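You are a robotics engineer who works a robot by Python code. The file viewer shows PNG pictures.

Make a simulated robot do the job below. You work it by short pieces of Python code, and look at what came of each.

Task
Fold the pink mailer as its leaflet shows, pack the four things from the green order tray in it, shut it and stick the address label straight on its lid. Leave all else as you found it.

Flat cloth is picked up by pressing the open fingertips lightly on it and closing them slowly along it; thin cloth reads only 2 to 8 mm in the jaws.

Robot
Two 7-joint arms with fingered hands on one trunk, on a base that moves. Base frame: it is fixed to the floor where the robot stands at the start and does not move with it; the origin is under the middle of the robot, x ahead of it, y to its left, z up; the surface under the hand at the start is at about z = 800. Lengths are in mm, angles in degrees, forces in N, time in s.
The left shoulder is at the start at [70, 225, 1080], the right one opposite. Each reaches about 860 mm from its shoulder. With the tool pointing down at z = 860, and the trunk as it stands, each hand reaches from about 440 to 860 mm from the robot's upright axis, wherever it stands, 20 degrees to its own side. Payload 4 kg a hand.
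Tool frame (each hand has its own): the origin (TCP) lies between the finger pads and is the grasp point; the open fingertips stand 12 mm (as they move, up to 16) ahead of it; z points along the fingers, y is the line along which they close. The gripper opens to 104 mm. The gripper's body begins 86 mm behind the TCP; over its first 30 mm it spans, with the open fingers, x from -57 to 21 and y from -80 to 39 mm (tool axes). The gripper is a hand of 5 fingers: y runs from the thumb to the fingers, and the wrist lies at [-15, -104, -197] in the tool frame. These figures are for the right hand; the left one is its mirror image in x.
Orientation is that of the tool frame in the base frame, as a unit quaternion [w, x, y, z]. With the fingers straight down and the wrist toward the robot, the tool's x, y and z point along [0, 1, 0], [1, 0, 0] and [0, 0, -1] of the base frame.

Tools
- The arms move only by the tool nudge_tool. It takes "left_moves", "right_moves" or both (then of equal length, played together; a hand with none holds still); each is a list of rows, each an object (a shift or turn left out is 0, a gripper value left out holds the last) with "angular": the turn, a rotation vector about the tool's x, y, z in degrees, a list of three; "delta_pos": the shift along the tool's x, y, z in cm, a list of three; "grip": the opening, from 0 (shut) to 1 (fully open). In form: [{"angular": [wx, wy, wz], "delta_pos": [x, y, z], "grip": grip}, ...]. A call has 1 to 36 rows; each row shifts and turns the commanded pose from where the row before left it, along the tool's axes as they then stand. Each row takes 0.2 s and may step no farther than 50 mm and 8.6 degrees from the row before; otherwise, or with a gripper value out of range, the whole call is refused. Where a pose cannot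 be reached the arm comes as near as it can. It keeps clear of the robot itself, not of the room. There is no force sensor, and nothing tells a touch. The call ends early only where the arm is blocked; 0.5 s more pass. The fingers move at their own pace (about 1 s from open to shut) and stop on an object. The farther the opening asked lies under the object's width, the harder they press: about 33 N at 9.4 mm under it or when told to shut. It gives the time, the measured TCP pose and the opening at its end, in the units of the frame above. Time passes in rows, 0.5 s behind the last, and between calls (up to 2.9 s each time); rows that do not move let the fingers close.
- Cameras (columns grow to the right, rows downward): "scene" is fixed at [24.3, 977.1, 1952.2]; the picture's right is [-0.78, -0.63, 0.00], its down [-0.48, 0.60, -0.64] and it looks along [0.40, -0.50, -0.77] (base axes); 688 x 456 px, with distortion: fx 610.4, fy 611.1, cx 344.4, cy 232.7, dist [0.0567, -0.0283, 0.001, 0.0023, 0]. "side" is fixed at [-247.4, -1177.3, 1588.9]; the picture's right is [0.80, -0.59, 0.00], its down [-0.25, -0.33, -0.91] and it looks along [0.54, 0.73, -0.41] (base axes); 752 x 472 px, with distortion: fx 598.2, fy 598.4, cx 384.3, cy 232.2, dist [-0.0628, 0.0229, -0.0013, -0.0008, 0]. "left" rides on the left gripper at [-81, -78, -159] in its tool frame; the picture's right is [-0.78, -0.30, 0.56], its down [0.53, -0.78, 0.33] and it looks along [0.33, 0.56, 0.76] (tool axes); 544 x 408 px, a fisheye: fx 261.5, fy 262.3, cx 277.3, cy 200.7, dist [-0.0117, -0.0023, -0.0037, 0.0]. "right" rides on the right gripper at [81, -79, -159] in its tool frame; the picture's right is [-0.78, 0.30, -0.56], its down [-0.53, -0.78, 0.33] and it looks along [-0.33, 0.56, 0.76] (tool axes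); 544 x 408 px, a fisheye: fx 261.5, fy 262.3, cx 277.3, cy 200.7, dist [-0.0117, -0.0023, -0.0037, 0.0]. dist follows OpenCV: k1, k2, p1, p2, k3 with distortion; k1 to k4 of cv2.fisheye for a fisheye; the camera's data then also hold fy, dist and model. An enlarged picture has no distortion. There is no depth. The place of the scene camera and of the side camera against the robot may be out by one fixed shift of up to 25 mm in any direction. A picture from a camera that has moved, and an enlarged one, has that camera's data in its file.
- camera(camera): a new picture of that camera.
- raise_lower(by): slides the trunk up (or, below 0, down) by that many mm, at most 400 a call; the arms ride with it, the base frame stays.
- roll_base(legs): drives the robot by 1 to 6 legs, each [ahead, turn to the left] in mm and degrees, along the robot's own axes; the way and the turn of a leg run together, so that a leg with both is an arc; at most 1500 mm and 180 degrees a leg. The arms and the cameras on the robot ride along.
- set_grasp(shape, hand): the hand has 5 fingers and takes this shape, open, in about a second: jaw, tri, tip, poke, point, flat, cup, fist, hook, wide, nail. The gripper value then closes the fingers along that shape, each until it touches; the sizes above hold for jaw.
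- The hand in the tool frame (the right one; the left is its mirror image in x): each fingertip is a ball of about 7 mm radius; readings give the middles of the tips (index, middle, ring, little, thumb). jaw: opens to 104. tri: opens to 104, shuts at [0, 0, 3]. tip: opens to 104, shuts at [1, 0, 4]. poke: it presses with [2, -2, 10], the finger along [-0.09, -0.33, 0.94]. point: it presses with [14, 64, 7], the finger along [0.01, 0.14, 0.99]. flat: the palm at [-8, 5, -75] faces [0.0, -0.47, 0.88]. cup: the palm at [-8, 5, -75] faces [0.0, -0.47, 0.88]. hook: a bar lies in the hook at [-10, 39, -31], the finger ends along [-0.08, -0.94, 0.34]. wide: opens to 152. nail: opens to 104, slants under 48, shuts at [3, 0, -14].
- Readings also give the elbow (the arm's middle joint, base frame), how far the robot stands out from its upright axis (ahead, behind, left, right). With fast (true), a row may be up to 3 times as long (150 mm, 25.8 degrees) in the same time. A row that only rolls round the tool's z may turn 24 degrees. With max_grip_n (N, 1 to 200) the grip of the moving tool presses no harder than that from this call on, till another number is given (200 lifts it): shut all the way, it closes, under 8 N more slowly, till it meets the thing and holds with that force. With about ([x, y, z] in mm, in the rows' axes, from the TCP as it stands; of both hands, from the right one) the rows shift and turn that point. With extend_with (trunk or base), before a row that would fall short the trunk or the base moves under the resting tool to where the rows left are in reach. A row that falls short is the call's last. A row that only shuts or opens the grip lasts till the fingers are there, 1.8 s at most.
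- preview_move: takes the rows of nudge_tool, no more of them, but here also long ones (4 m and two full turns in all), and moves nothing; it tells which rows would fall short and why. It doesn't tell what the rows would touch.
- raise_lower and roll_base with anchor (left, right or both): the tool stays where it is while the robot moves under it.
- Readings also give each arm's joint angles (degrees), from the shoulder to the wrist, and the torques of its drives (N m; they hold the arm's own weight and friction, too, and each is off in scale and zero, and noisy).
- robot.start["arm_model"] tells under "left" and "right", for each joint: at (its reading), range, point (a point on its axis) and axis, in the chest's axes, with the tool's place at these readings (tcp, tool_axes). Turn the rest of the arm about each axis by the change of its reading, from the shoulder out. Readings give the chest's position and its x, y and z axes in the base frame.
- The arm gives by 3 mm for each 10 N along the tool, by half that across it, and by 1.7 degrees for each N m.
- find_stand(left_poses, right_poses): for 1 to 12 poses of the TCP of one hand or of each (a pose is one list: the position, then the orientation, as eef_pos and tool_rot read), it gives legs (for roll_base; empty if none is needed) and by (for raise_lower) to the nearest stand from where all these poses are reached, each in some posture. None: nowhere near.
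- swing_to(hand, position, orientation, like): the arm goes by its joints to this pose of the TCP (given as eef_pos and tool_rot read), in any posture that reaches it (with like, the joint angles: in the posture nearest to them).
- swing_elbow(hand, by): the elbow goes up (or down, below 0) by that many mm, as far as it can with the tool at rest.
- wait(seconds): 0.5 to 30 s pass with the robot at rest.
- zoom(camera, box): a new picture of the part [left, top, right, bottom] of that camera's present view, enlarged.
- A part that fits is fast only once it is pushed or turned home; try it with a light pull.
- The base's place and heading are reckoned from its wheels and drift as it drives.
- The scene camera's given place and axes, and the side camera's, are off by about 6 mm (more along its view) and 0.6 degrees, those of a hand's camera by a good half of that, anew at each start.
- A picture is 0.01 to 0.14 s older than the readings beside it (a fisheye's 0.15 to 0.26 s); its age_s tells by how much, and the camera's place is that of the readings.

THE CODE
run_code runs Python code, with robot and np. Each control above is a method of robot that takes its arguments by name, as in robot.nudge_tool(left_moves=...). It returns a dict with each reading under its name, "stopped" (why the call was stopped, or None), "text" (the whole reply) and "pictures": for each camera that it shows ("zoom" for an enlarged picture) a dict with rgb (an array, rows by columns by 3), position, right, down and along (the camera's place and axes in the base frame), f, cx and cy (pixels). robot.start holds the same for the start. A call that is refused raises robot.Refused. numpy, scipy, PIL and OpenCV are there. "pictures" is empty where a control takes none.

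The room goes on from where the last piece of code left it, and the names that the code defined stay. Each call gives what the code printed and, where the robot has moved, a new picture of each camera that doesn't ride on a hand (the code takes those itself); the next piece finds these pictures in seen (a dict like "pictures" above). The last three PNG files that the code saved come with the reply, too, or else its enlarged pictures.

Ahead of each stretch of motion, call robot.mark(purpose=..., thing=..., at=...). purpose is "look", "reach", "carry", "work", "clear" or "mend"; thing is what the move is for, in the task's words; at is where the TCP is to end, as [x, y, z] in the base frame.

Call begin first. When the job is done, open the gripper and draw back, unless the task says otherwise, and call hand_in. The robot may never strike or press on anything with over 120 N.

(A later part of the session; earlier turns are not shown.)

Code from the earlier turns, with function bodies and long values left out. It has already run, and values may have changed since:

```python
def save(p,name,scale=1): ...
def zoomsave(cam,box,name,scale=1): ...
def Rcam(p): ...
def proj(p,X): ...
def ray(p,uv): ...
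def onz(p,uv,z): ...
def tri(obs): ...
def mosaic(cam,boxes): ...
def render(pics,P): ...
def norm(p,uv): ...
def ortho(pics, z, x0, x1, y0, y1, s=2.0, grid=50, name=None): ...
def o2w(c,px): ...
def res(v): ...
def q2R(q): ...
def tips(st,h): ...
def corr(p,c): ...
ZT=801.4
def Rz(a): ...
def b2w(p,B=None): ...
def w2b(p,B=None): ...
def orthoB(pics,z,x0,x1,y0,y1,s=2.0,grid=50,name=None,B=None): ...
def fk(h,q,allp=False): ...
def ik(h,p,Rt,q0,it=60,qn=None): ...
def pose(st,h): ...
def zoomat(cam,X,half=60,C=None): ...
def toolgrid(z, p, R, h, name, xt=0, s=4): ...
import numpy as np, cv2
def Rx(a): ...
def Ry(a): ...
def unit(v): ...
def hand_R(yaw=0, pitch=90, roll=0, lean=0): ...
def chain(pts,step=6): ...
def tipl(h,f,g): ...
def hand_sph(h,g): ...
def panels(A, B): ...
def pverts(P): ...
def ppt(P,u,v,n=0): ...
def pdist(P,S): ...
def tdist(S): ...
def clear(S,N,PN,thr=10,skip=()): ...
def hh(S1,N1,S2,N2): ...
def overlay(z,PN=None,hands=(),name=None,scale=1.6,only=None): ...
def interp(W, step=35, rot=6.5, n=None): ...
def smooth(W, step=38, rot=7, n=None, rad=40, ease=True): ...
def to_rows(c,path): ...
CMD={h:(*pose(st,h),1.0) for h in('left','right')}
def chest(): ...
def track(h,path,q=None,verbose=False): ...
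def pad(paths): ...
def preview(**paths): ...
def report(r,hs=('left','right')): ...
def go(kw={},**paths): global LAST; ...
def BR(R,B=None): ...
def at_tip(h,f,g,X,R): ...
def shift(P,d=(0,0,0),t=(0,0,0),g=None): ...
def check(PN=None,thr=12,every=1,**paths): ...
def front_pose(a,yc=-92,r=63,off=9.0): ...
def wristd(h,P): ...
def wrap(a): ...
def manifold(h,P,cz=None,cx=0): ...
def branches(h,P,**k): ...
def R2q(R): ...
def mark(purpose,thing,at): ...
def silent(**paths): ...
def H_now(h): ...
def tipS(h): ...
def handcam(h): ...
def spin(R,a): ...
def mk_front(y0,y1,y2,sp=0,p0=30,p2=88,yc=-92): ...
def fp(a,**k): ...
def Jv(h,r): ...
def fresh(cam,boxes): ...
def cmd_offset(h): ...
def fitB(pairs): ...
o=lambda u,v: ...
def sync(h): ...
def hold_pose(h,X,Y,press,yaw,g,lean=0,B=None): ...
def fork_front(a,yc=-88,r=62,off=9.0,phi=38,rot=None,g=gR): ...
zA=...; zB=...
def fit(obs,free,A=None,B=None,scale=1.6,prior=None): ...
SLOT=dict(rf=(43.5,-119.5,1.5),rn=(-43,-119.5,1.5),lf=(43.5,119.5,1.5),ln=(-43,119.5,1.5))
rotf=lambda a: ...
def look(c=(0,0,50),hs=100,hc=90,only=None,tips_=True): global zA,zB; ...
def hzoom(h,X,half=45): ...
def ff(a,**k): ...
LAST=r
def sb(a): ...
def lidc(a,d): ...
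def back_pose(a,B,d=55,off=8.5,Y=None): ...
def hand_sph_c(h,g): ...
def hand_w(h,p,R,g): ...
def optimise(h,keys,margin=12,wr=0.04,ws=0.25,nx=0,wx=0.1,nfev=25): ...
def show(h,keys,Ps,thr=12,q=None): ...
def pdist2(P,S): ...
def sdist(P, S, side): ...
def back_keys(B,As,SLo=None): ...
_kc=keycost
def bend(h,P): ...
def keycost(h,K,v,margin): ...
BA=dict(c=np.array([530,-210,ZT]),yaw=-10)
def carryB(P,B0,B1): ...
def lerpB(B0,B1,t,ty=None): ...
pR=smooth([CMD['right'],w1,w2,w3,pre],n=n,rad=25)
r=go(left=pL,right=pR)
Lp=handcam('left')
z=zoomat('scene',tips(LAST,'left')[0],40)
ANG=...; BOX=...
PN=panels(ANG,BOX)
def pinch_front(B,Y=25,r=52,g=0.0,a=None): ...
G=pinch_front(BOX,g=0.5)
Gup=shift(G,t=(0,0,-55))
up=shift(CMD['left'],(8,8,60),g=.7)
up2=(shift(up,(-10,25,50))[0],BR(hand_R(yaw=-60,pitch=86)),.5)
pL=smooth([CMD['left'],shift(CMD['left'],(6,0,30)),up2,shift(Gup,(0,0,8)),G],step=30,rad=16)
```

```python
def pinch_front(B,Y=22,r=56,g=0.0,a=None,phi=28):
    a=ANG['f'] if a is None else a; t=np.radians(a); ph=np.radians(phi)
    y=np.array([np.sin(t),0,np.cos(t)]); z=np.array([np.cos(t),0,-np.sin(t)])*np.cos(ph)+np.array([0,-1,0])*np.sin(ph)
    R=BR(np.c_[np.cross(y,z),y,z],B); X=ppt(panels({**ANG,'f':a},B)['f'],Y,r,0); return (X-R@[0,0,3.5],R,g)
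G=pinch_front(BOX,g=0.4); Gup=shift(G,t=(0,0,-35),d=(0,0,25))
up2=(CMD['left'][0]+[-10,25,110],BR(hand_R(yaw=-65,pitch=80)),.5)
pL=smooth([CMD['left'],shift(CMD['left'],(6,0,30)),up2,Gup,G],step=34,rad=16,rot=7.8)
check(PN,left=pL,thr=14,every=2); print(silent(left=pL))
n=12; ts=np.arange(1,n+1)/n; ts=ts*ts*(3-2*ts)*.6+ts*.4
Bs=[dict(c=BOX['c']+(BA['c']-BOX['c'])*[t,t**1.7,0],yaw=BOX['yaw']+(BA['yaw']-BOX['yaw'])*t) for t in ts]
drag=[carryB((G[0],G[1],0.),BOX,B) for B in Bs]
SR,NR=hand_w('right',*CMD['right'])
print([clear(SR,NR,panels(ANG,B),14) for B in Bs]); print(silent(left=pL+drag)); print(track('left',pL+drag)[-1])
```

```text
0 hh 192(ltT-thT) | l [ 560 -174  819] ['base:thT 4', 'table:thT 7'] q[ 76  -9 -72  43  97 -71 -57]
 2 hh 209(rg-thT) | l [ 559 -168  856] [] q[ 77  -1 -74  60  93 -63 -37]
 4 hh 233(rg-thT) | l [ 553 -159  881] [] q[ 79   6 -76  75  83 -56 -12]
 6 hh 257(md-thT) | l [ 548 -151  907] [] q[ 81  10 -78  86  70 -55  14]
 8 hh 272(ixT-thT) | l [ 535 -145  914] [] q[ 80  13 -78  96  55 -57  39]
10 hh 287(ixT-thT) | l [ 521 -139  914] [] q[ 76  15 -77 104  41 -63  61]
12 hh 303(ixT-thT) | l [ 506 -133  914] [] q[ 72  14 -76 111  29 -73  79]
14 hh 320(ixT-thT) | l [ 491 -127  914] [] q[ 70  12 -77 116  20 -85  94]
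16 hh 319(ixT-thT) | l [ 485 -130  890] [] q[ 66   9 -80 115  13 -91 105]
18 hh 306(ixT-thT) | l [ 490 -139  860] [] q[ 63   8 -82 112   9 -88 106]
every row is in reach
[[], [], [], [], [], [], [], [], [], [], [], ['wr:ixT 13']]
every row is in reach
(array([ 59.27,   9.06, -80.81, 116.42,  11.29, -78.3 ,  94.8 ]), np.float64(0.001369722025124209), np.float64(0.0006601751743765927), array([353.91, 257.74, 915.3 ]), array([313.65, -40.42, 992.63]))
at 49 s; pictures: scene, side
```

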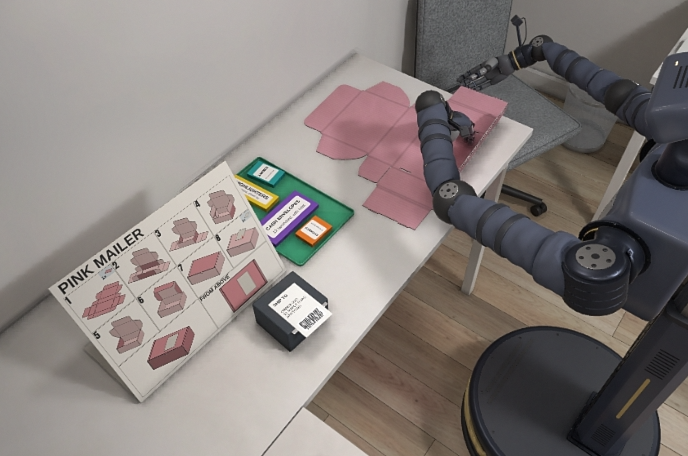

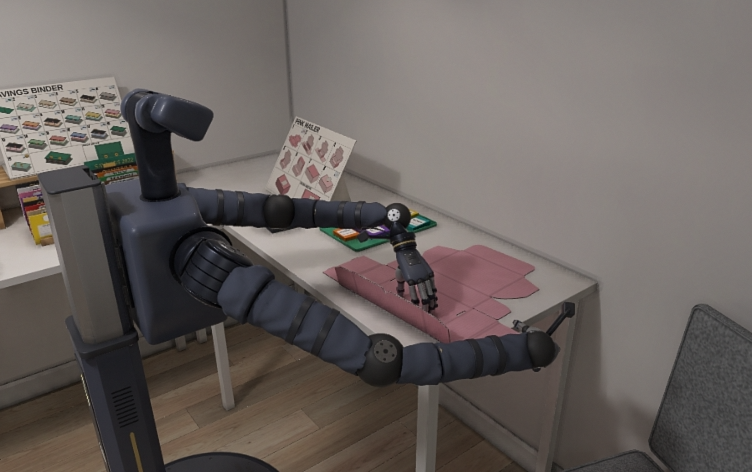

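```python
mark('mend','pink mailer front wall, to slide the blank by it',G[0])
Gc=(G[0],G[1],0.0)
r=go(left=pL+[Gc])
print(r['left_fingertips'])
look((-40,-20,30),hs=100,hc=90)
```

```text
t 55.5 rows 20 chest [0.0, -0.5, 1080.5]
left at [ 490.9 -141.1  859.2] err [ 0.5 -2.6 -0.6] rot err [ 0.3 -0.4 -0.1] open 0.0 q [ 72.   9. -91. 112.  14. -86. 115.] elbow [385. 255. 979.]
right at [ 693.  -441.3  822. ] err [ 1.7 -0.6 -0.3] rot err [-0.2  0.1 -0.1] open 56.3 q [ 52.  48. -34.  39. 110. -60.  47.] elbow [ 263. -462.  951.]
[[-5.7, 3.8, 4.6], [10.8, 5.2, 3.0], [26.3, 3.8, 0.0], [42.8, 2.7, -11.3], [-1.0, -7.1, 2.2]]
at 56 s; pictures: scene, side, a.png, b.png
```

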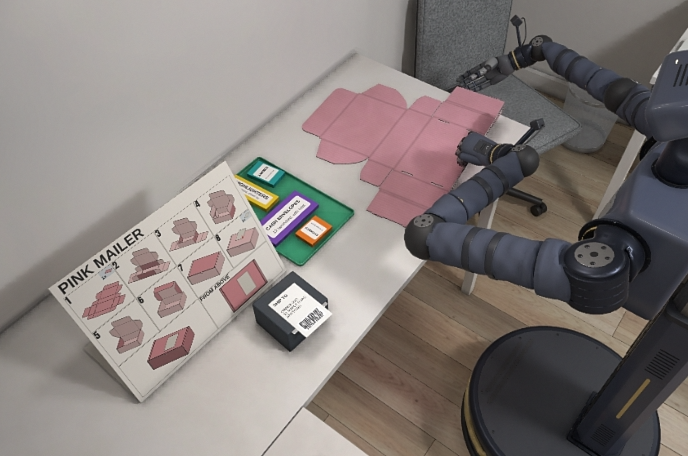

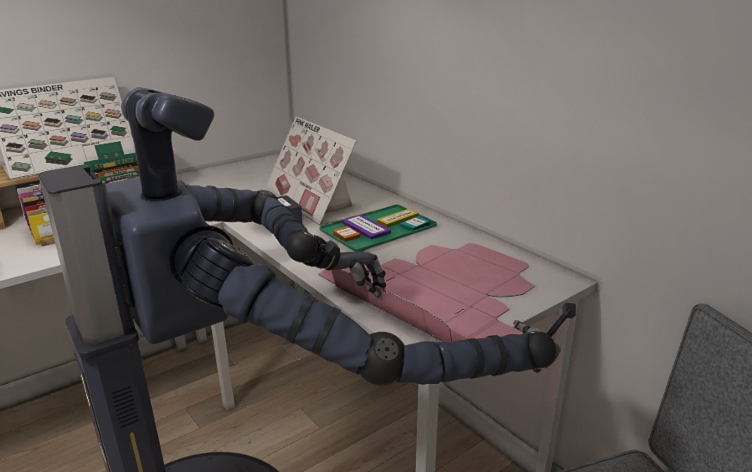

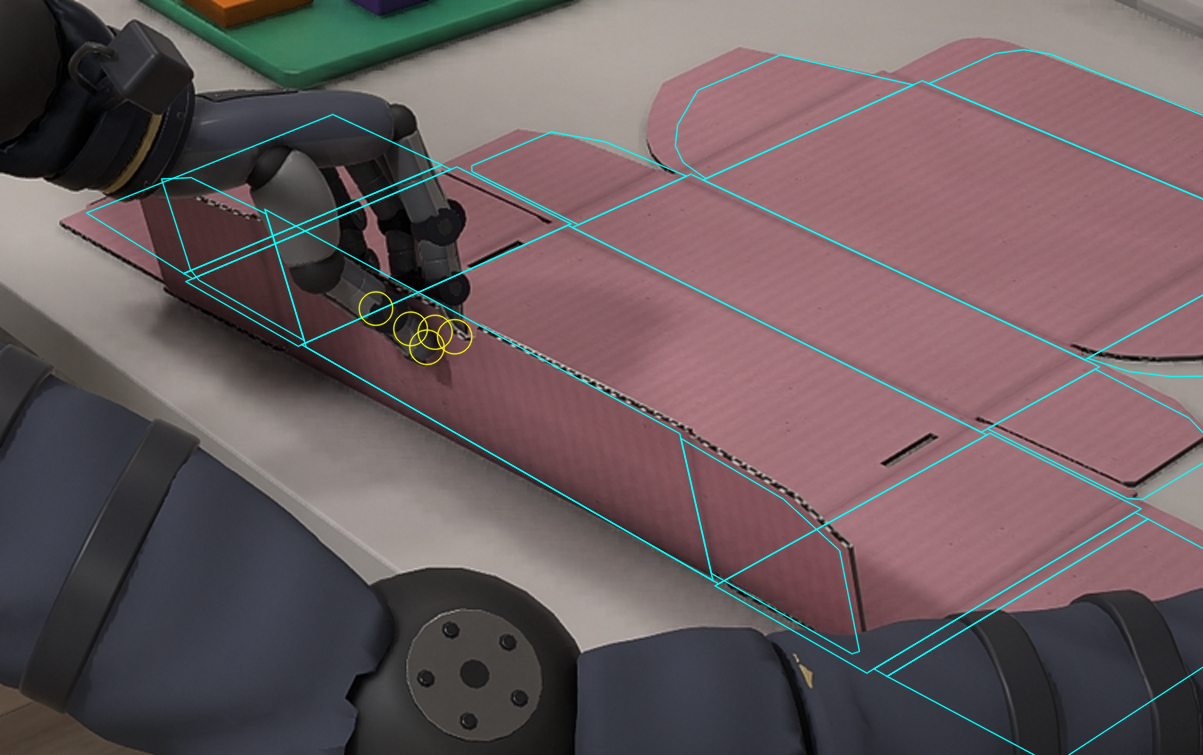

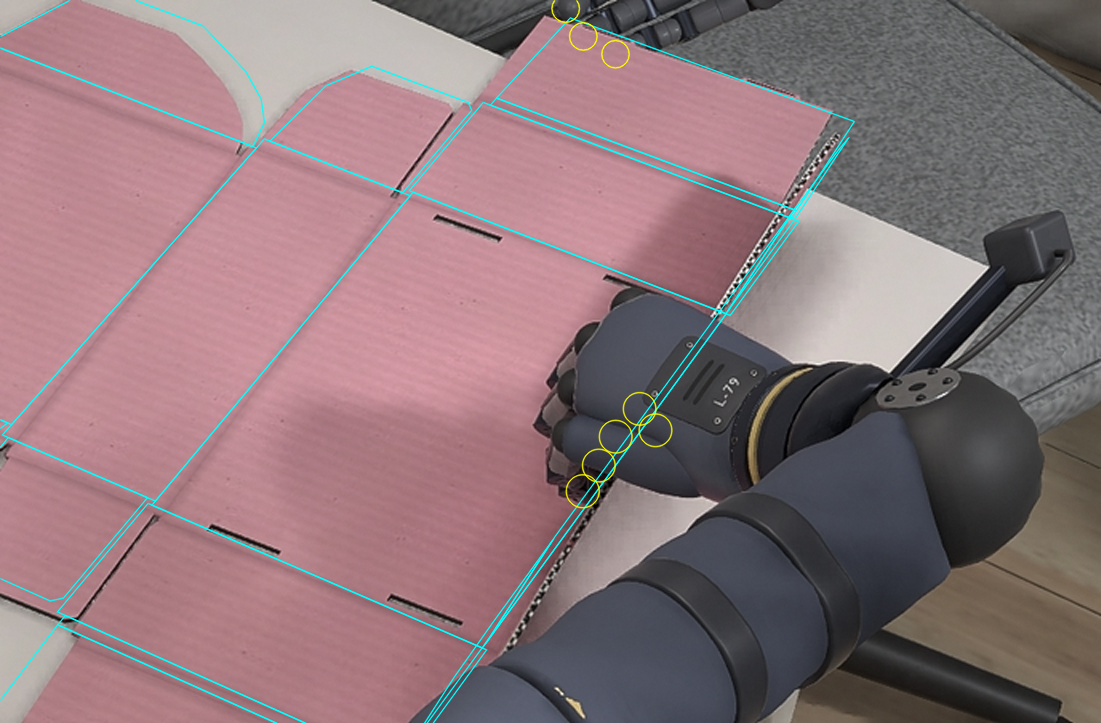

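```python
ANG,BOX=fit([(zB,'base',SLOT['rf'],(467,228)),(zB,'base',SLOT['lf'],(244,539)),(zB,'base',SLOT['ln'],(426,610)),(zA,'base',SLOT['rf'],(910,450)),(zA,'il',(-76,76.5,1.5),(60,221)),(zA,'efr',(61,77.5),(851,545))],['x','y','yaw','f'])
BT=dict(c=BA['c'],yaw=BA['yaw'])
Bs=[dict(c=BOX['c']+(BT['c']-BOX['c'])*[t,t**1.7,0],yaw=BOX['yaw']+(BT['yaw']-BOX['yaw'])*t) for t in ts]
drag=[]
for t,B in zip(ts,Bs):
    P=carryB(CMD['left'],BOX,B); drag.append((P[0],Rz(-3*min(1,3*t))@P[1],0.))
print([clear(SR,NR,panels(ANG,B),14) for B in Bs])
s=silent(left=drag); print(s)
if 'every' in s:
    mark('carry','pink mailer blank',drag[-1][0])
    r=go(left=drag); BOX=dict(BT)
    look((80,-60,30),hs=110,hc=100)
```

```text
{'x': 586.2, 'y': -148.7, 'yaw': 8.8, 'f': 73.6} res [0.4 0.6 0.7 0.6 0.2 0.5]
[[], [], [], [], [], [], [], [], [], [], [], ['wr:ixT 13']]
every row is in reach
t 58.4 rows 12 chest [0.7, -0.2, 1079.5]
left at [ 443.9 -170.1  859.2] err [ 1.4 -0.6 -0.6] rot err [-0.  -0.1  0.2] open 0.0 q [ 74.  13. -92. 116.  18. -67. 105.] elbow [384. 278. 989.]
right at [ 693.1 -441.1  822. ] err [ 1.8 -0.4 -0.3] rot err [-0.3  0.2 -0.1] open 56.3 q [ 52.  48. -34.  40. 110. -60.  47.] elbow [ 256. -462.  951.]
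at 58 s; pictures: scene, side, a.png, b.png
```

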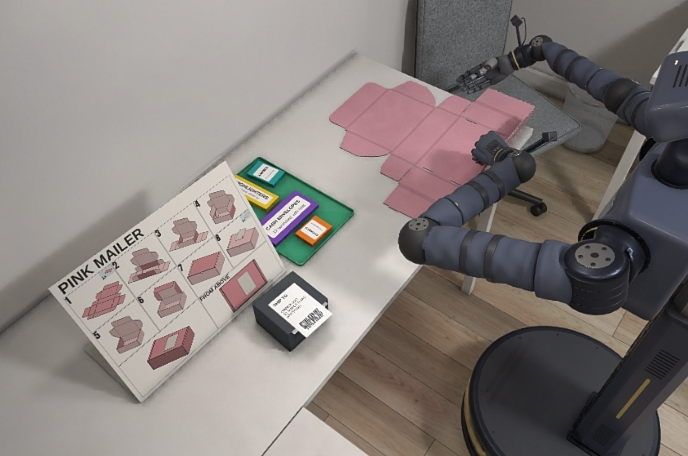

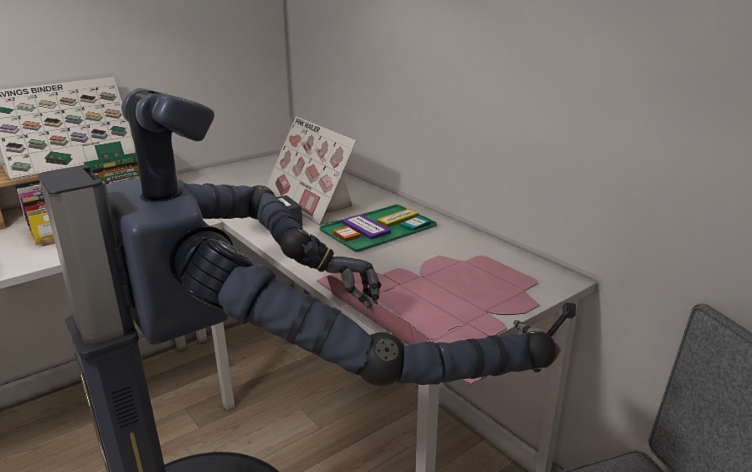

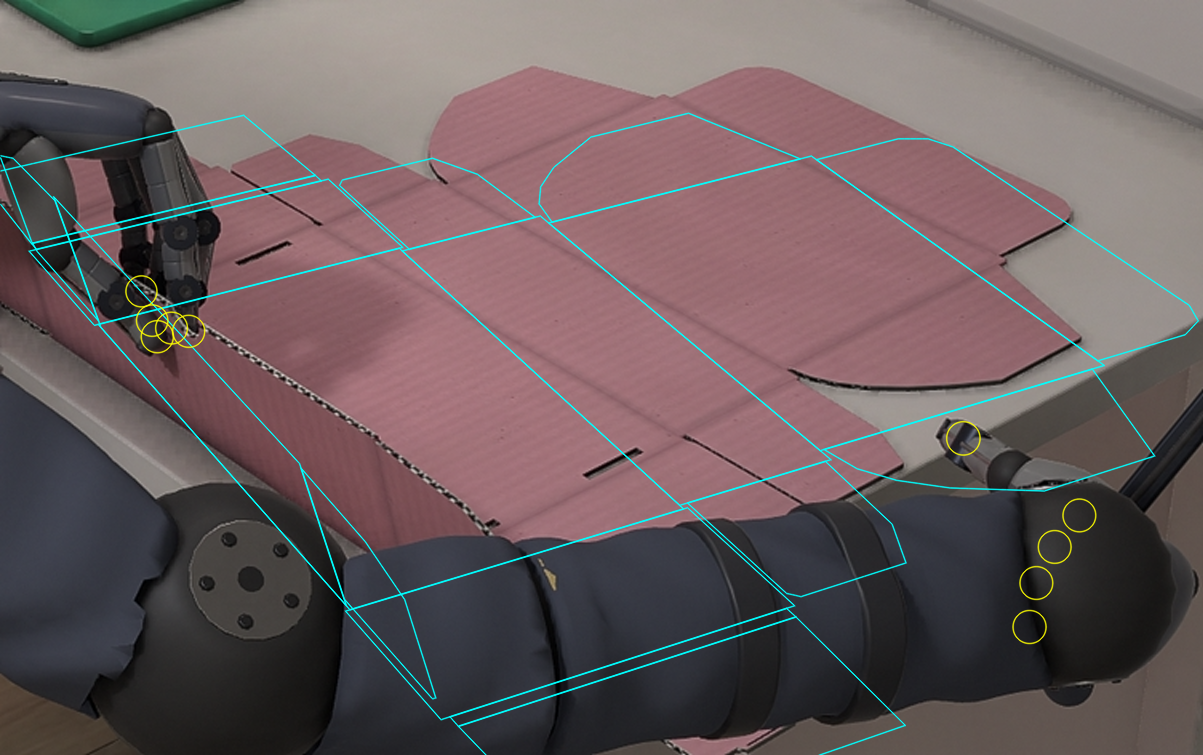

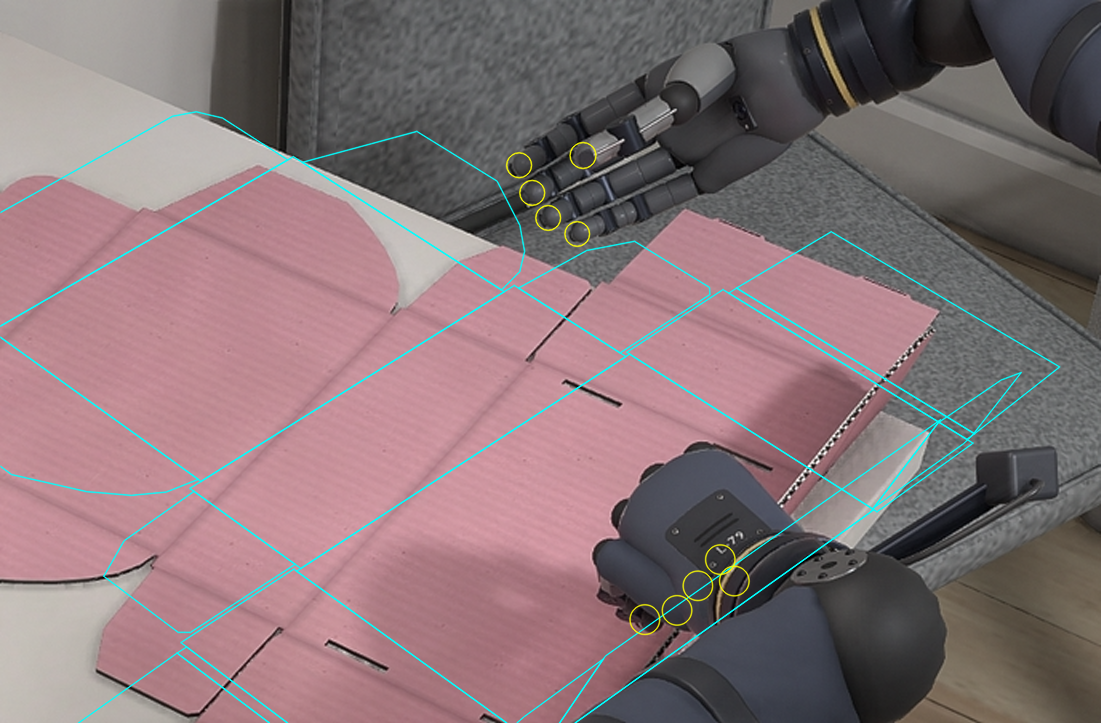

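```python
ANG,BOX=fit([(zB,'base',SLOT['rf'],(592,393)),(zB,'base',SLOT['lf'],(357,655)),(zA,'base',SLOT['rf'],(612,462)),(zA,'base',SLOT['lf'],(263,253)),(zA,'lid',(-114.5,159,1.5),(661,95)),(zA,'wr',(-129,69,1.5),(1079,337)),(zB,'ir',(76,76.5,1.5),(938,311))],['x','y','yaw'])
print(b2w([228,-183.5,0]))
p,R,g=CMD['left']; n=9; ts=np.arange(1,n+1)/n; ts=ts*ts*(3-2*ts)*.6+ts*.4
drag=[(p+np.array([-3,-36,0])*t,Rz(-13*t)@R,0.) for t in ts]
s=silent(left=drag); print(s)
if 'every' in s:
    mark('carry','pink mailer blank',drag[-1][0])
    r=go(left=drag); BOX=dict(c=BOX['c']+[-8,-52,0],yaw=-7)
    look((80,-60,30),hs=110,hc=100)
```

```text
{'x': 535.9, 'y': -188.7, 'yaw': 3.1} res [0.6 1.3 0.6 0.4 0.6 1.4 0.7]
[ 773.58 -359.46  801.4 ]
every row is in reach
t 60.6 rows 9 chest [1.2, -0.4, 1078.5]
left at [ 440.6 -204.6  860.4] err [1.1 0.9 0.6] rot err [0.  0.  0.4] open 0.0 q [ 77.  10. -93. 109.  26. -52.  95.] elbow [ 391.  266. 1008.]
right at [ 693.  -441.2  821.8] err [ 1.7 -0.5 -0.5] rot err [-0.3  0.2 -0.1] open 56.3 q [ 52.  48. -34.  40. 110. -60.  48.] elbow [ 260. -460.  950.]
at 61 s; pictures: scene, side, a.png, b.png
```

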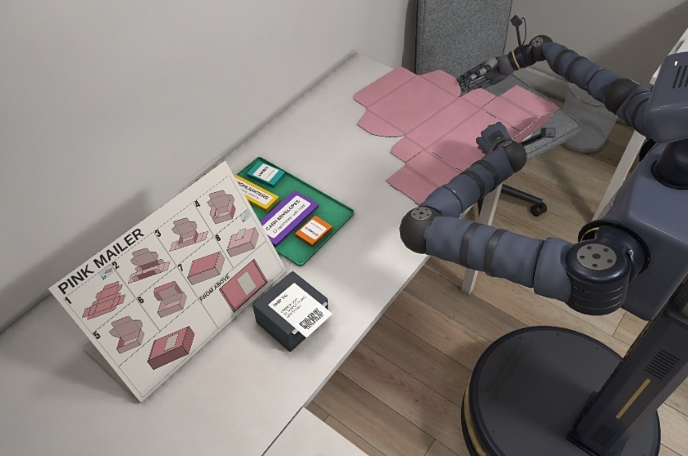

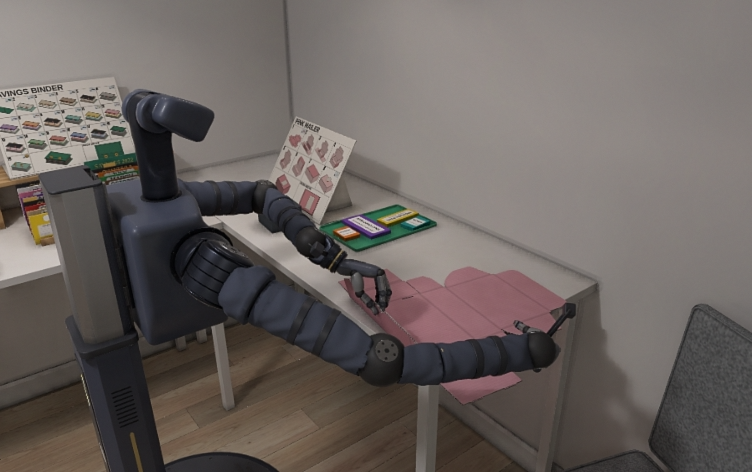

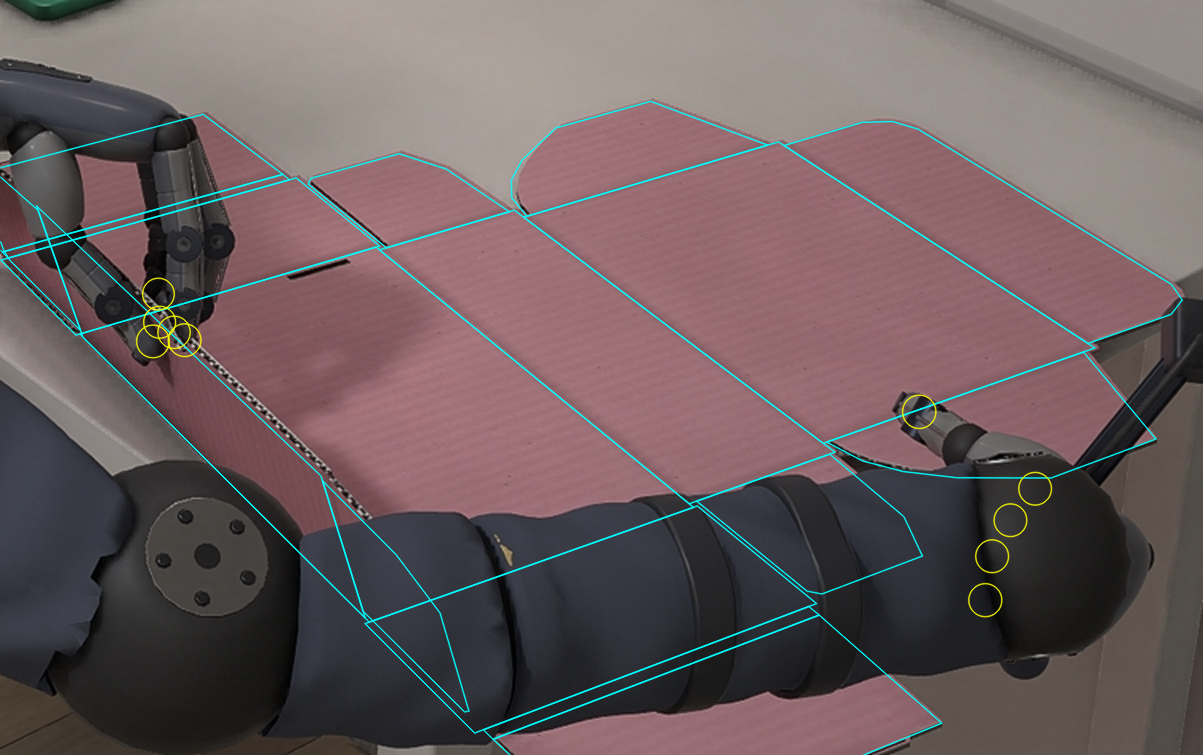

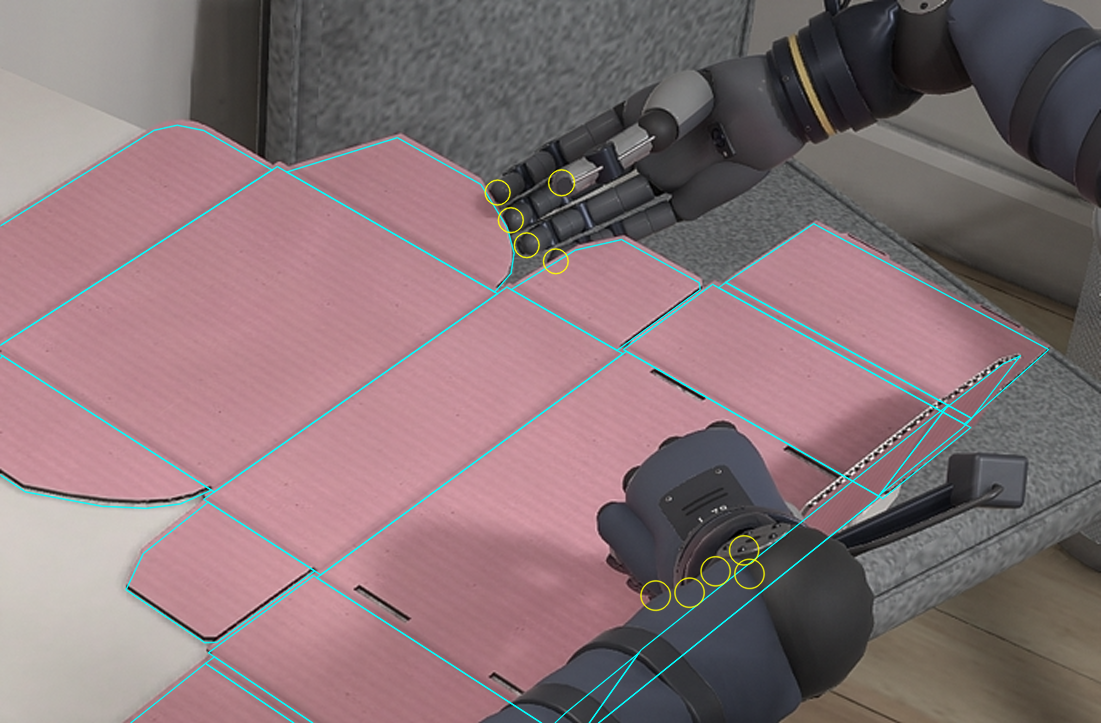

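```python
ANG,BOX=fit([(zB,'base',SLOT['rf'],(678,384)),(zB,'base',SLOT['lf'],(382,603)),(zA,'base',SLOT['lf'],(319,269)),(zA,'wl',(129,69,1.5),(651,99)),(zB,'wr',(-129,69,1.5),(401,134)),(zB,'ir',(76,76.5,1.5),(1050,349)),(zA,'ir',(-76,76.5,1.5),(941,722)),(zB,'efr',(61,77.5),(1015,354))],['x','y','yaw','f'])
print(w2b(tips(LAST,'right')),clear(*hand_w('right',*CMD['right']),panels(ANG,BOX),30))
print('table edge Y at X=230', w2b([760,-376,0]))
ANG['f']=75
for yaw,lean,g,X,Y in((-60,20,.35,0,35),(-45,15,.3,0,30),(-75,30,.5,0,40),(-90,33,.8,0,45),(-60,28,.5,5,40)):
    H,_=hold_pose('left',X,Y,0,yaw,g,lean=lean); S,N=hand_w('left',*H)
    print(yaw,lean,g,int(wristd('left',H)),round(bend('left',H)),clear(S,N,panels(ANG,BOX),25,skip=('base','table')),[(a,clear(S,N,panels({**ANG,'b':a,'lid':lidc(a,55)[0]},BOX),12,skip=('base','table','f'))) for a in (100,105,110,115)])
```

```text
{'x': 528.0, 'y': -241.0, 'yaw': -7.2, 'f': 76.4} res [1.2 1.1 0.6 1.4 0.7 0.9 0.3 1.3]
[[ 217.99 -184.02    0.67]
 [ 206.07 -183.71  -11.6 ]
 [ 194.77 -186.77  -24.29]
 [ 181.61 -198.78  -34.66]
 [ 165.56 -164.53   44.98]] ['wr:ixT -2']
table edge Y at X=230 [ 247.17 -104.63 -801.4 ]
-60 20 0.35 511 37 [] [(100, ['lid:palm 6']), (105, ['b:lt 12', 'lid:palm -5', 'wl:wrist 6', 'tk:wrist -6']), (110, ['b:lt 5', 'lid:wrist -22', 'wl:wrist -11', 'tk:wrist -32']), (115, ['b:lt -2', 'lid:wrist -33', 'wl:wrist -16', 'tk:wrist -32'])]
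-45 15 0.3 520 40 [] [(100, ['lid:palm 2']), (105, ['b:lt 5', 'lid:palm -10', 'tk:wrist -6']), (110, ['b:lt -1', 'lid:wrist -22', 'wl:wrist 5', 'tk:wrist -33']), (115, ['b:lt -6', 'lid:wrist -33', 'wl:wrist 2', 'tk:wrist -30'])]
-75 30 0.5 495 32 [] [(100, []), (105, ['lid:palm 8', 'tk:wrist 12']), (110, ['lid:wrist -10', 'wl:wrist -8', 'tk:wrist -11']), (115, ['b:lt 10', 'lid:wrist -32', 'wl:wrist -28', 'tk:wrist -32'])]
-90 33 0.8 496 37 ['ol:thT 24'] [(100, []), (105, ['lid:wrist 9', 'wl:wrist 5']), (110, ['lid:wrist -9', 'wl:wrist -16', 'tk:wrist -4']), (115, ['lid:wrist -25', 'wl:wrist -35', 'tk:wrist -11'])]
-60 28 0.5 503 32 [] [(100, ['lid:palm 12']), (105, ['b:lt 11', 'lid:palm -0']), (110, ['b:lt 5', 'lid:palm -12', 'wl:wrist 4', 'tk:wrist -14']), (115, ['b:lt -2', 'lid:wrist -27', 'wl:wrist -8', 'tk:wrist -40'])]
at 61 s; pictures: none, as the robot has not moved
```

```python
gL=.5
HL0,_=hold_pose('left',0,40,0,-75,gL,lean=30); SL,NL=hand_w('left',*HL0); HL=shift(HL0,(0,0,-9))
def keycost(h,K,v,margin):
    o,P=_kc(h,K,v,margin); w=wristd(h,P); extra=np.degrees(np.arccos(min(1,w/641)))*0.6
    return np.r_[o,max(0,w-598)*.3,max(0,K.get('wmin',300)-w)*.3,max(0,bend(h,P)+extra-K.get('bmax',100))*.6],P
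def back_keys(B,As,SLo=None):
    keys=[]
    for a in As:
        d=np.interp(a,[0,60],[62,55]); c,F=lidc(a,d) if a>0 else (0,0.4)
        if a>115: c=min(c,30)
        Y=np.interp(a,[0,12,50],[-142,-138,-110]); w=F*max(0,-Y-114.5)/1000/0.0026
        pn=panels({**ANG,'b':a,'lid':c,'wr':w},B); o,Rl,_=pn['lid']
        I=lambda v:np.interp(a,[0,20,45,75,100,140],v)
        z=-Rl[:,0]; y=-Rl[:,2]; R=np.c_[np.cross(y,z),y,z]
        R=R@Ry(-I([0,5,15,22,30,25]))@Rx(I([-12,-4,8,24,42,74]))@Rz(-I([46,35,18,4,-5,-8]))
        X=ppt(pn['wr'],-d,-Y-114.5,-8.5) if Y<-114.5 else ppt(pn['lid'],-Y,d,-8.5)
        keys.append(dict(name=(a,round(c)),f='ix',ok=['ix','md','rg','lt'],g=float(I([.55,.55,.65,.9,1,1])),R=R,X=X,pn=pn,touch=('lid','wr'),other=SLo if a<=100 else None,wmin=390))
    return keys
As=[0,10,20,32,45,60,75,88,100,112,126,140]
keys=back_keys(BOX,As,SL)
Ps,v=optimise('right',keys,ws=0.4); print(v.round())
show('right',keys,Ps)
c0=CMD['right']; e1=shift(c0,d=BR(np.eye(3))@[0,-9,-2]); Pin=shift(Ps[0],(0,0,-6)); e2=shift(Pin,d=BR(np.eye(3))@[-3,-50,-4])
pR=smooth([c0,e1,e2,Pin],n=11,rad=8)
o1=(CMD['left'][0],CMD['left'][1],.4); o2=shift(o1,t=(0,0,-25),d=(0,0,28),g=.45)
pL=[o1]+smooth([o1,o2,shift(HL0,(-10,0,85)),shift(HL0,(0,0,20)),HL],rad=14,step=26,rot=7.5)
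check(panels(ANG,BOX),left=pL,right=pR,thr=10); print(silent(left=pL,right=pR)); print(silent(right=pR+Ps))
```

```text
[[ -7.  15.  -3.]
 [ -8.  11.  -2.]
 [ -7.   9.  -0.]
 [ -6.   9.   2.]
 [ -3.  13.   2.]
 [ -4.  15.  -1.]
 [ -1.   5.  -3.]
 [ -2.  -6.  -4.]
 [ -5. -13.  -9.]
 [-12. -21. -13.]
 [ -3. -29. -12.]
 [ -3. -28. -11.]]
(0, 0) [ 701 -400  814] 600 ['ebr:palm 12', 'wr:ix -1'] 175(thT-o) [ 43  45 -25  48 107 -53  48] 
(10, 3) [ 696 -399  840] 599 ['ebr:palm 12', 'wr:ixT 0'] 170(thT-o) [ 42  43 -17  49 106 -57  41] 
(20, 8) [ 686 -394  862] 601 ['ebr:palm 11', 'lid:ixT 11', 'wr:ixT -0'] 162(thT-o) [ 41  41  -9  48 106 -63  32] 
(32, 14) [ 667 -387  888] 606 ['ebr:palm 11', 'lid:ixT 4', 'wr:ixT 0'] 149(thT-o) [ 42  38  -2  45 107 -73  23] 
(45, 17) [ 643 -380  909] 610 ['ebr:palm 11', 'lid:ixT -0', 'wr:ixT 0'] 139(thT-o) [ 45  38   1  43 108 -83  18] 
(60, 20) [ 606 -377  920] 604 ['lid:ixT 0', 'wr:ixT 1'] 131(thT-o) [ 42  38   5  46 112 -89   8] 
(75, 23) [ 567 -383  925] 595 ['lid:ixT 0', 'wr:ixT 1'] 137(mdT-o) [ 43  44  -2  51 112 -95  -5] 
(88, 25) [ 536 -387  924] 551 ['lid:ixT 0', 'wr:ixT 1'] 122(ixT-o) [ 36  54  -5  69 112 -89 -14] 
(100, 28) [ 509 -388  913] 496 ['lid:ixT -0', 'wr:ixT 1'] 110(ixT-o) [ 21  60   4  86 110 -79 -24] 
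(112, 30) [ 492 -391  892] 460 ['lid:ixT -0', 'wr:ixT 1']  [  5  55  19  96 108 -73 -43] 
(126, 30) [ 472 -397  884] 412 ['lid:ixT -0', 'wr:ixT 1']  [ -3  60  23 107  98 -72 -48] 
(140, 30) [ 456 -398  864] 381 ['lid:ixT -0', 'wr:ixT 1']  [-12  57  29 114  91 -69 -56] 
 0 hh 278(md-thT) | l [ 440 -205  860] [] q[ 76  11 -92 109  26 -52  94] | r [ 691 -445  821] ['wr:ixT 2'] q[ 51  48 -32  40 108 -61  47]
 1 hh 285(ixT-thT) | l [ 440 -202  872] [] q[ 76  11 -91 110  28 -53  92] | r [ 691 -450  816] ['wr:ixT 7'] q[ 50  47 -29  37 108 -61  44]
 2 hh 293(ixT-thT) | l [ 440 -196  896] [] q[ 78  12 -88 112  32 -55  91] | r [ 691 -450  812] ['wr:ixT 8'] q[ 49  46 -26  36 108 -61  42]
 3 hh 295(ixT-thT) | l [ 445 -193  908] [] q[ 82  12 -88 111  36 -54  85] | r [ 691 -450  808] ['wr:ixT 10'] q[ 48  44 -23  35 107 -61  39]
 4 hh 286(mdT-thT) | l [ 454 -194  908] ['f:thT 8'] q[ 84  12 -89 109  39 -52  78] | r [ 693 -444  805] ['wr:ixT 9'] q[ 47  43 -20  36 107 -61  38]
 5 hh 273(mdT-thT) | l [ 462 -195  907] ['f:thT 8'] q[ 86  11 -91 106  42 -50  71] | r [ 694 -435  805] ['wr:ixT 7'] q[ 45  43 -19  39 105 -60  40]
 6 hh 261(mdT-thT) | l [ 471 -196  906] [] q[ 89   9 -92 104  45 -49  63] | r [ 696 -427  806] ['wr:ixT 5'] q[ 44  43 -18  41 103 -59  42]
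 7 hh 248(rgT-thT) | l [ 479 -197  905] [] q[ 90   8 -93 102  48 -48  55] | r [ 698 -418  807] ['wr:ix 4'] q[ 43  42 -17  43 102 -58  44]
 8 hh 236(rgT-thT) | l [ 487 -198  904] [] q[ 92   7 -94  99  50 -47  47] | r [ 699 -409  807] ['wr:ix 2'] q[ 42  42 -16  45 100 -58  46]
 9 hh 225(rgT-thT) | l [ 496 -199  903] [] q[ 93   6 -95  97  52 -46  39] | r [ 700 -403  808] ['wr:ix 1'] q[ 41  41 -16  47  99 -57  47]
10 hh 216(rgT-thT) | l [ 504 -200  902] [] q[ 94   4 -96  95  54 -46  31] | r [ 701 -400  808] ['wr:ix 0'] q[ 41  41 -15  47  98 -57  48]
11 hh 210(rgT-thT) | l [ 512 -200  901] [] q[ 95   3 -96  93  56 -46  23] | r [ 701 -400  808] ['wr:ix 0'] q[ 41  41 -14  47  97 -58  48]
12 hh 203(rgT-thT) | l [ 521 -201  900] [] q[ 95   2 -97  91  57 -47  15] | r [ 701 -400  808] ['wr:ix 0'] q[ 41  40 -14  47  97 -58  48]
13 hh 192(rgT-thT) | l [ 527 -202  880] [] q[ 92   1 -97  90  54 -46  12] | r [ 701 -400  808] ['wr:ix 0'] q[ 41  40 -13  47  96 -58  48]
14 hh 183(rgT-thT) | l [ 531 -202  855] [] q[ 88   1 -97  88  51 -46  11] | r [ 701 -400  808] ['wr:ix 0'] q[ 41  40 -12  47  96 -58  48]
15 hh 177(rgT-thT) | l [ 534 -202  831] [] q[ 84   1 -97  87  48 -45  10] | r [ 701 -400  808] ['wr:ix 0'] q[ 41  40 -12  47  95 -59  48]
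16 hh 175(rg-thT) | l [ 534 -202  813] ['base:thT -3', 'table:thT -0'] q[ 81   1 -96  86  45 -45  10] | r [ 701 -400  808] ['wr:ix 0'] q[ 41  39 -11  47  94 -59  48]
17 hh 175(rg-thT) | l [ 534 -202  806] ['base:thT -8', 'table:thT -7'] q[ 79   1 -95  86  44 -46   9] | r [ 701 -400  808] ['wr:ix 0'] q[ 41  39 -11  47  94 -59  48]
every row is in reach
every row is in reach
at 61 s; pictures: scene, side
```

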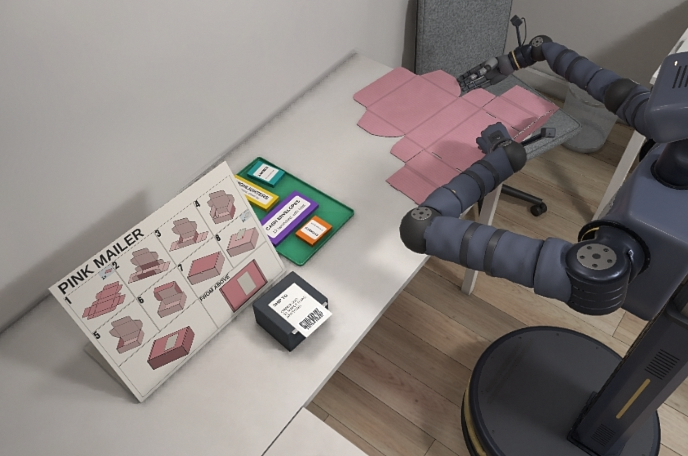

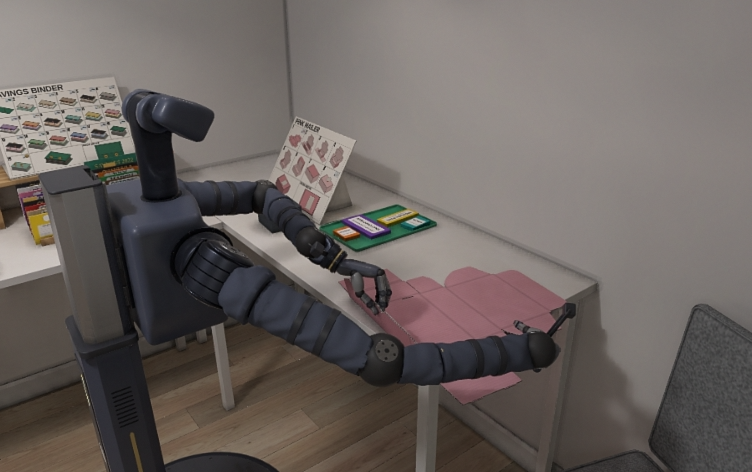

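```python
Pin=shift(Ps[0],(0,0,-9)); e2=shift(Pin,d=BR(np.eye(3))@[-3,-50,-3])
o2=shift(o1,t=(0,0,-25),d=(0,0,36),g=.45)
pL=[o1]+smooth([o1,o2,shift(HL0,(-10,0,94)),shift(HL0,(0,0,20)),HL],rad=14,step=28,rot=7.8)
pR=smooth([c0,e1,e2,Pin],n=len(pL)-1,rad=8)
mark('reach','pink mailer back wall and lid',Pin[0])
r=go(left=pL,right=pR)
print(r['left_joint torques'],r['left_fingertips'],w2b(tips(r,'left')))
look((80,-60,30),hs=110,hc=100)
Rp=handcam('right'); Rp['scale']=2.2; overlay(Rp,panels(ANG,BOX),[],'c.png',scale=2.2);
```

```text
t 65.4 rows 18 chest [-2.1, -0.4, 1078.7]
left at [ 533.3 -202.5  815.1] err [-0.8 -0.8  9.5] rot err [-0.2 -0.7  0.2] open 51.8 q [  91.   -2. -108.   86.   47.  -38.   22.] elbow [ 402.  194. 1079.]
right at [ 702.  -399.3  804.7] err [ 1.2  1.1 -0.4] rot err [-0.  -0.2  0.2] open 56.3 q [ 45.  45. -30.  45. 112. -52.  44.] elbow [ 253. -451.  920.]
[6.89, 2.13, 0.06, -1.15, 1.32, 0.07, 0.26] [[-6.1, 32.9, 4.6], [11.7, 31.3, 4.3], [28.3, 32.5, -0.2], [42.7, 35.2, -12.7], [3.0, -33.4, 2.5]] [[ 5.14  5.82  8.8 ]
 [19.39 11.41 18.03]
 [31.14 13.75 30.43]
 [37.32 13.64 48.67]
 [-3.39 72.2  10.9 ]]
at 65 s; pictures: scene, side, a.png, b.png, c.png
```

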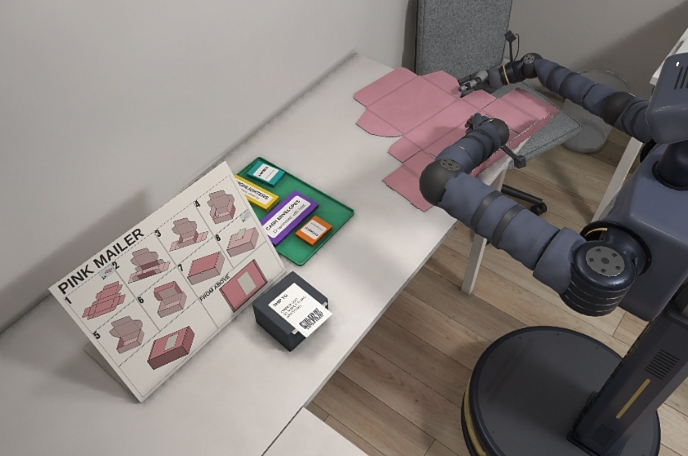

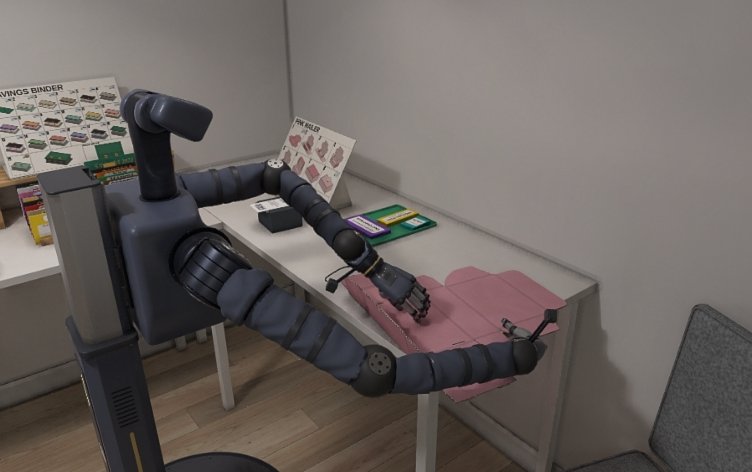

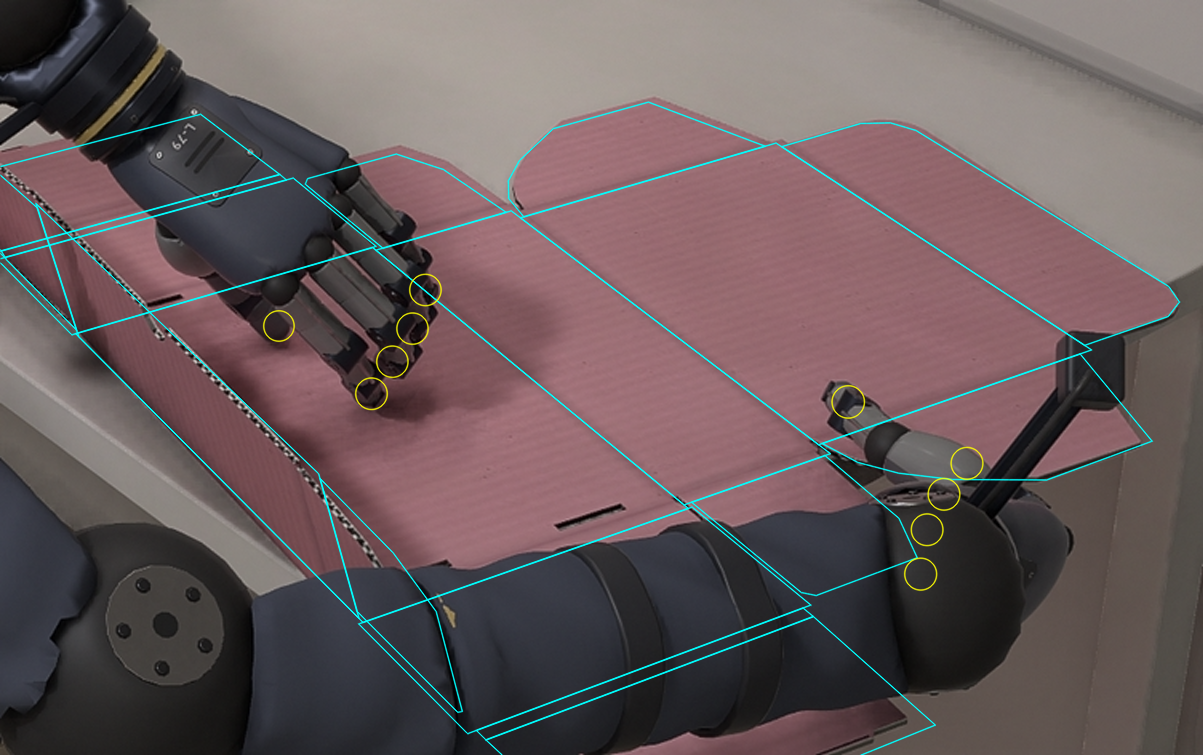

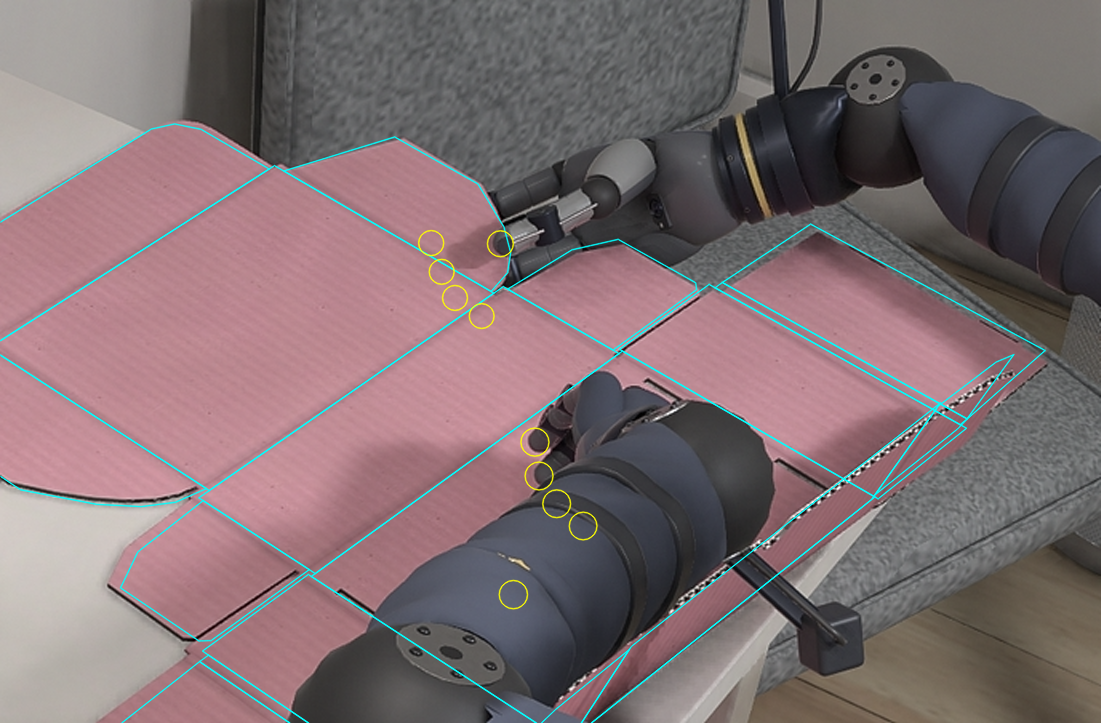

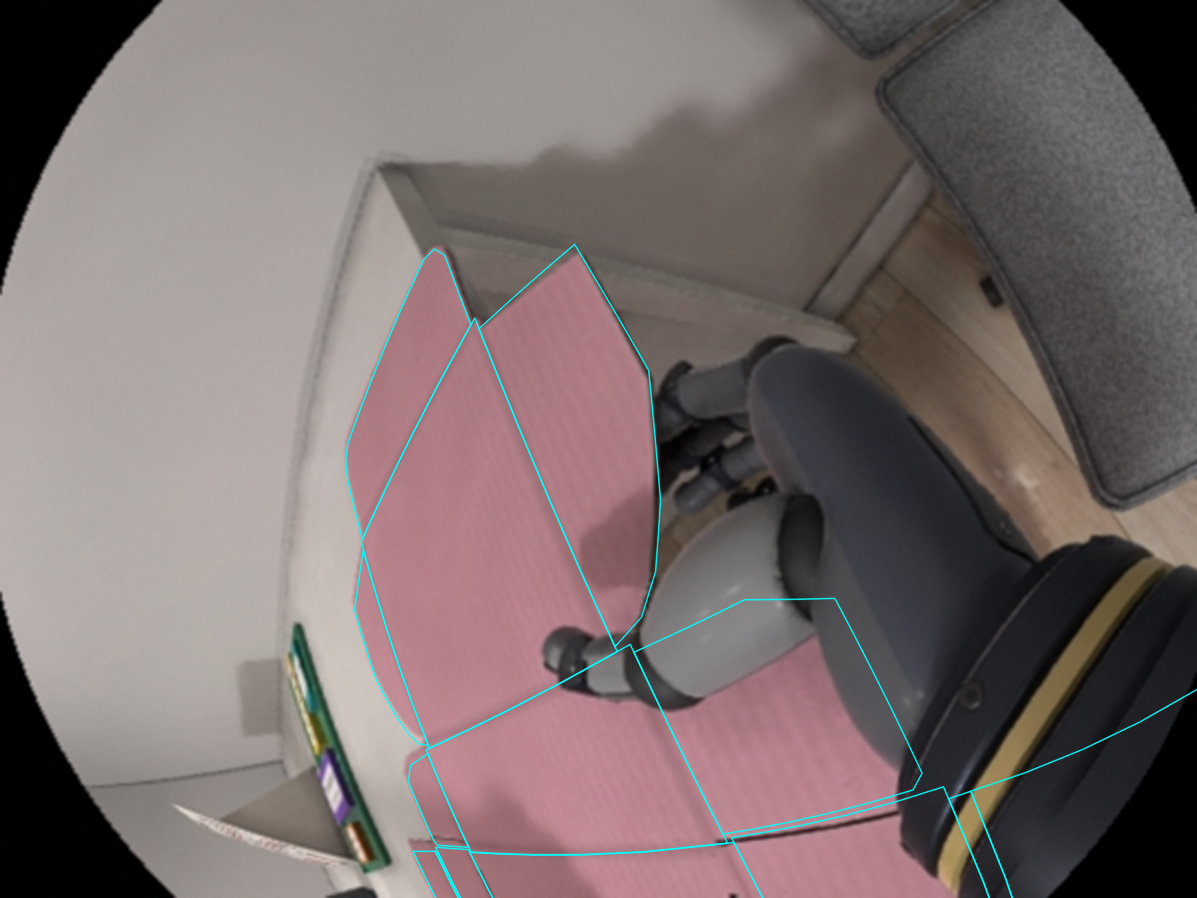

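```python
ANG,BOX=fit([(zA,'base',SLOT['rf'],(589,516)),(zA,'wl',(129,69,1.5),(654,97)),(zB,'wr',(-129,69,1.5),(398,139)),(zB,'ebl',(61,77.5,1.5),(135,545)),(zB,'ebl',(8,77.5,1.5),(184,636)),(zA,'ebl',(61,77.5,1.5),(443,160)),
 (zB,'base',(60,-119.5,1.5),(645,381)),(zB,'base',(-26.5,-119.5,1.5),(776,460)),(zB,'base',(60,119.5,1.5),(339,591)),(zB,'efr',(61,77.5),(1013,373)),(zB,'ir',(-76,76.5,1.5),(818,232))],['x','y','yaw','f','orr'])
PN=panels(ANG,BOX); overlay(zA,PN,[],'a.png'); overlay(zB,PN,[],'b.png')
print(clear(*hand_w('right',*CMD['right']),PN,25))
```

```text
{'x': 530.8, 'y': -237.8, 'yaw': -9.3, 'f': 72.3, 'orr': -1.0} res [ 5.6  8.4  6.9 20.   3.5 16.6  3.9  3.1  3.9  3.3  1.3]
['b:thT 17', 'ebr:th 11', 'lid:thT 17', 'wr:ix 1', 'brr:palm 25', 'ir:palm 17', 'table:thT 20']
at 65 s; pictures: a.png, b.png
```

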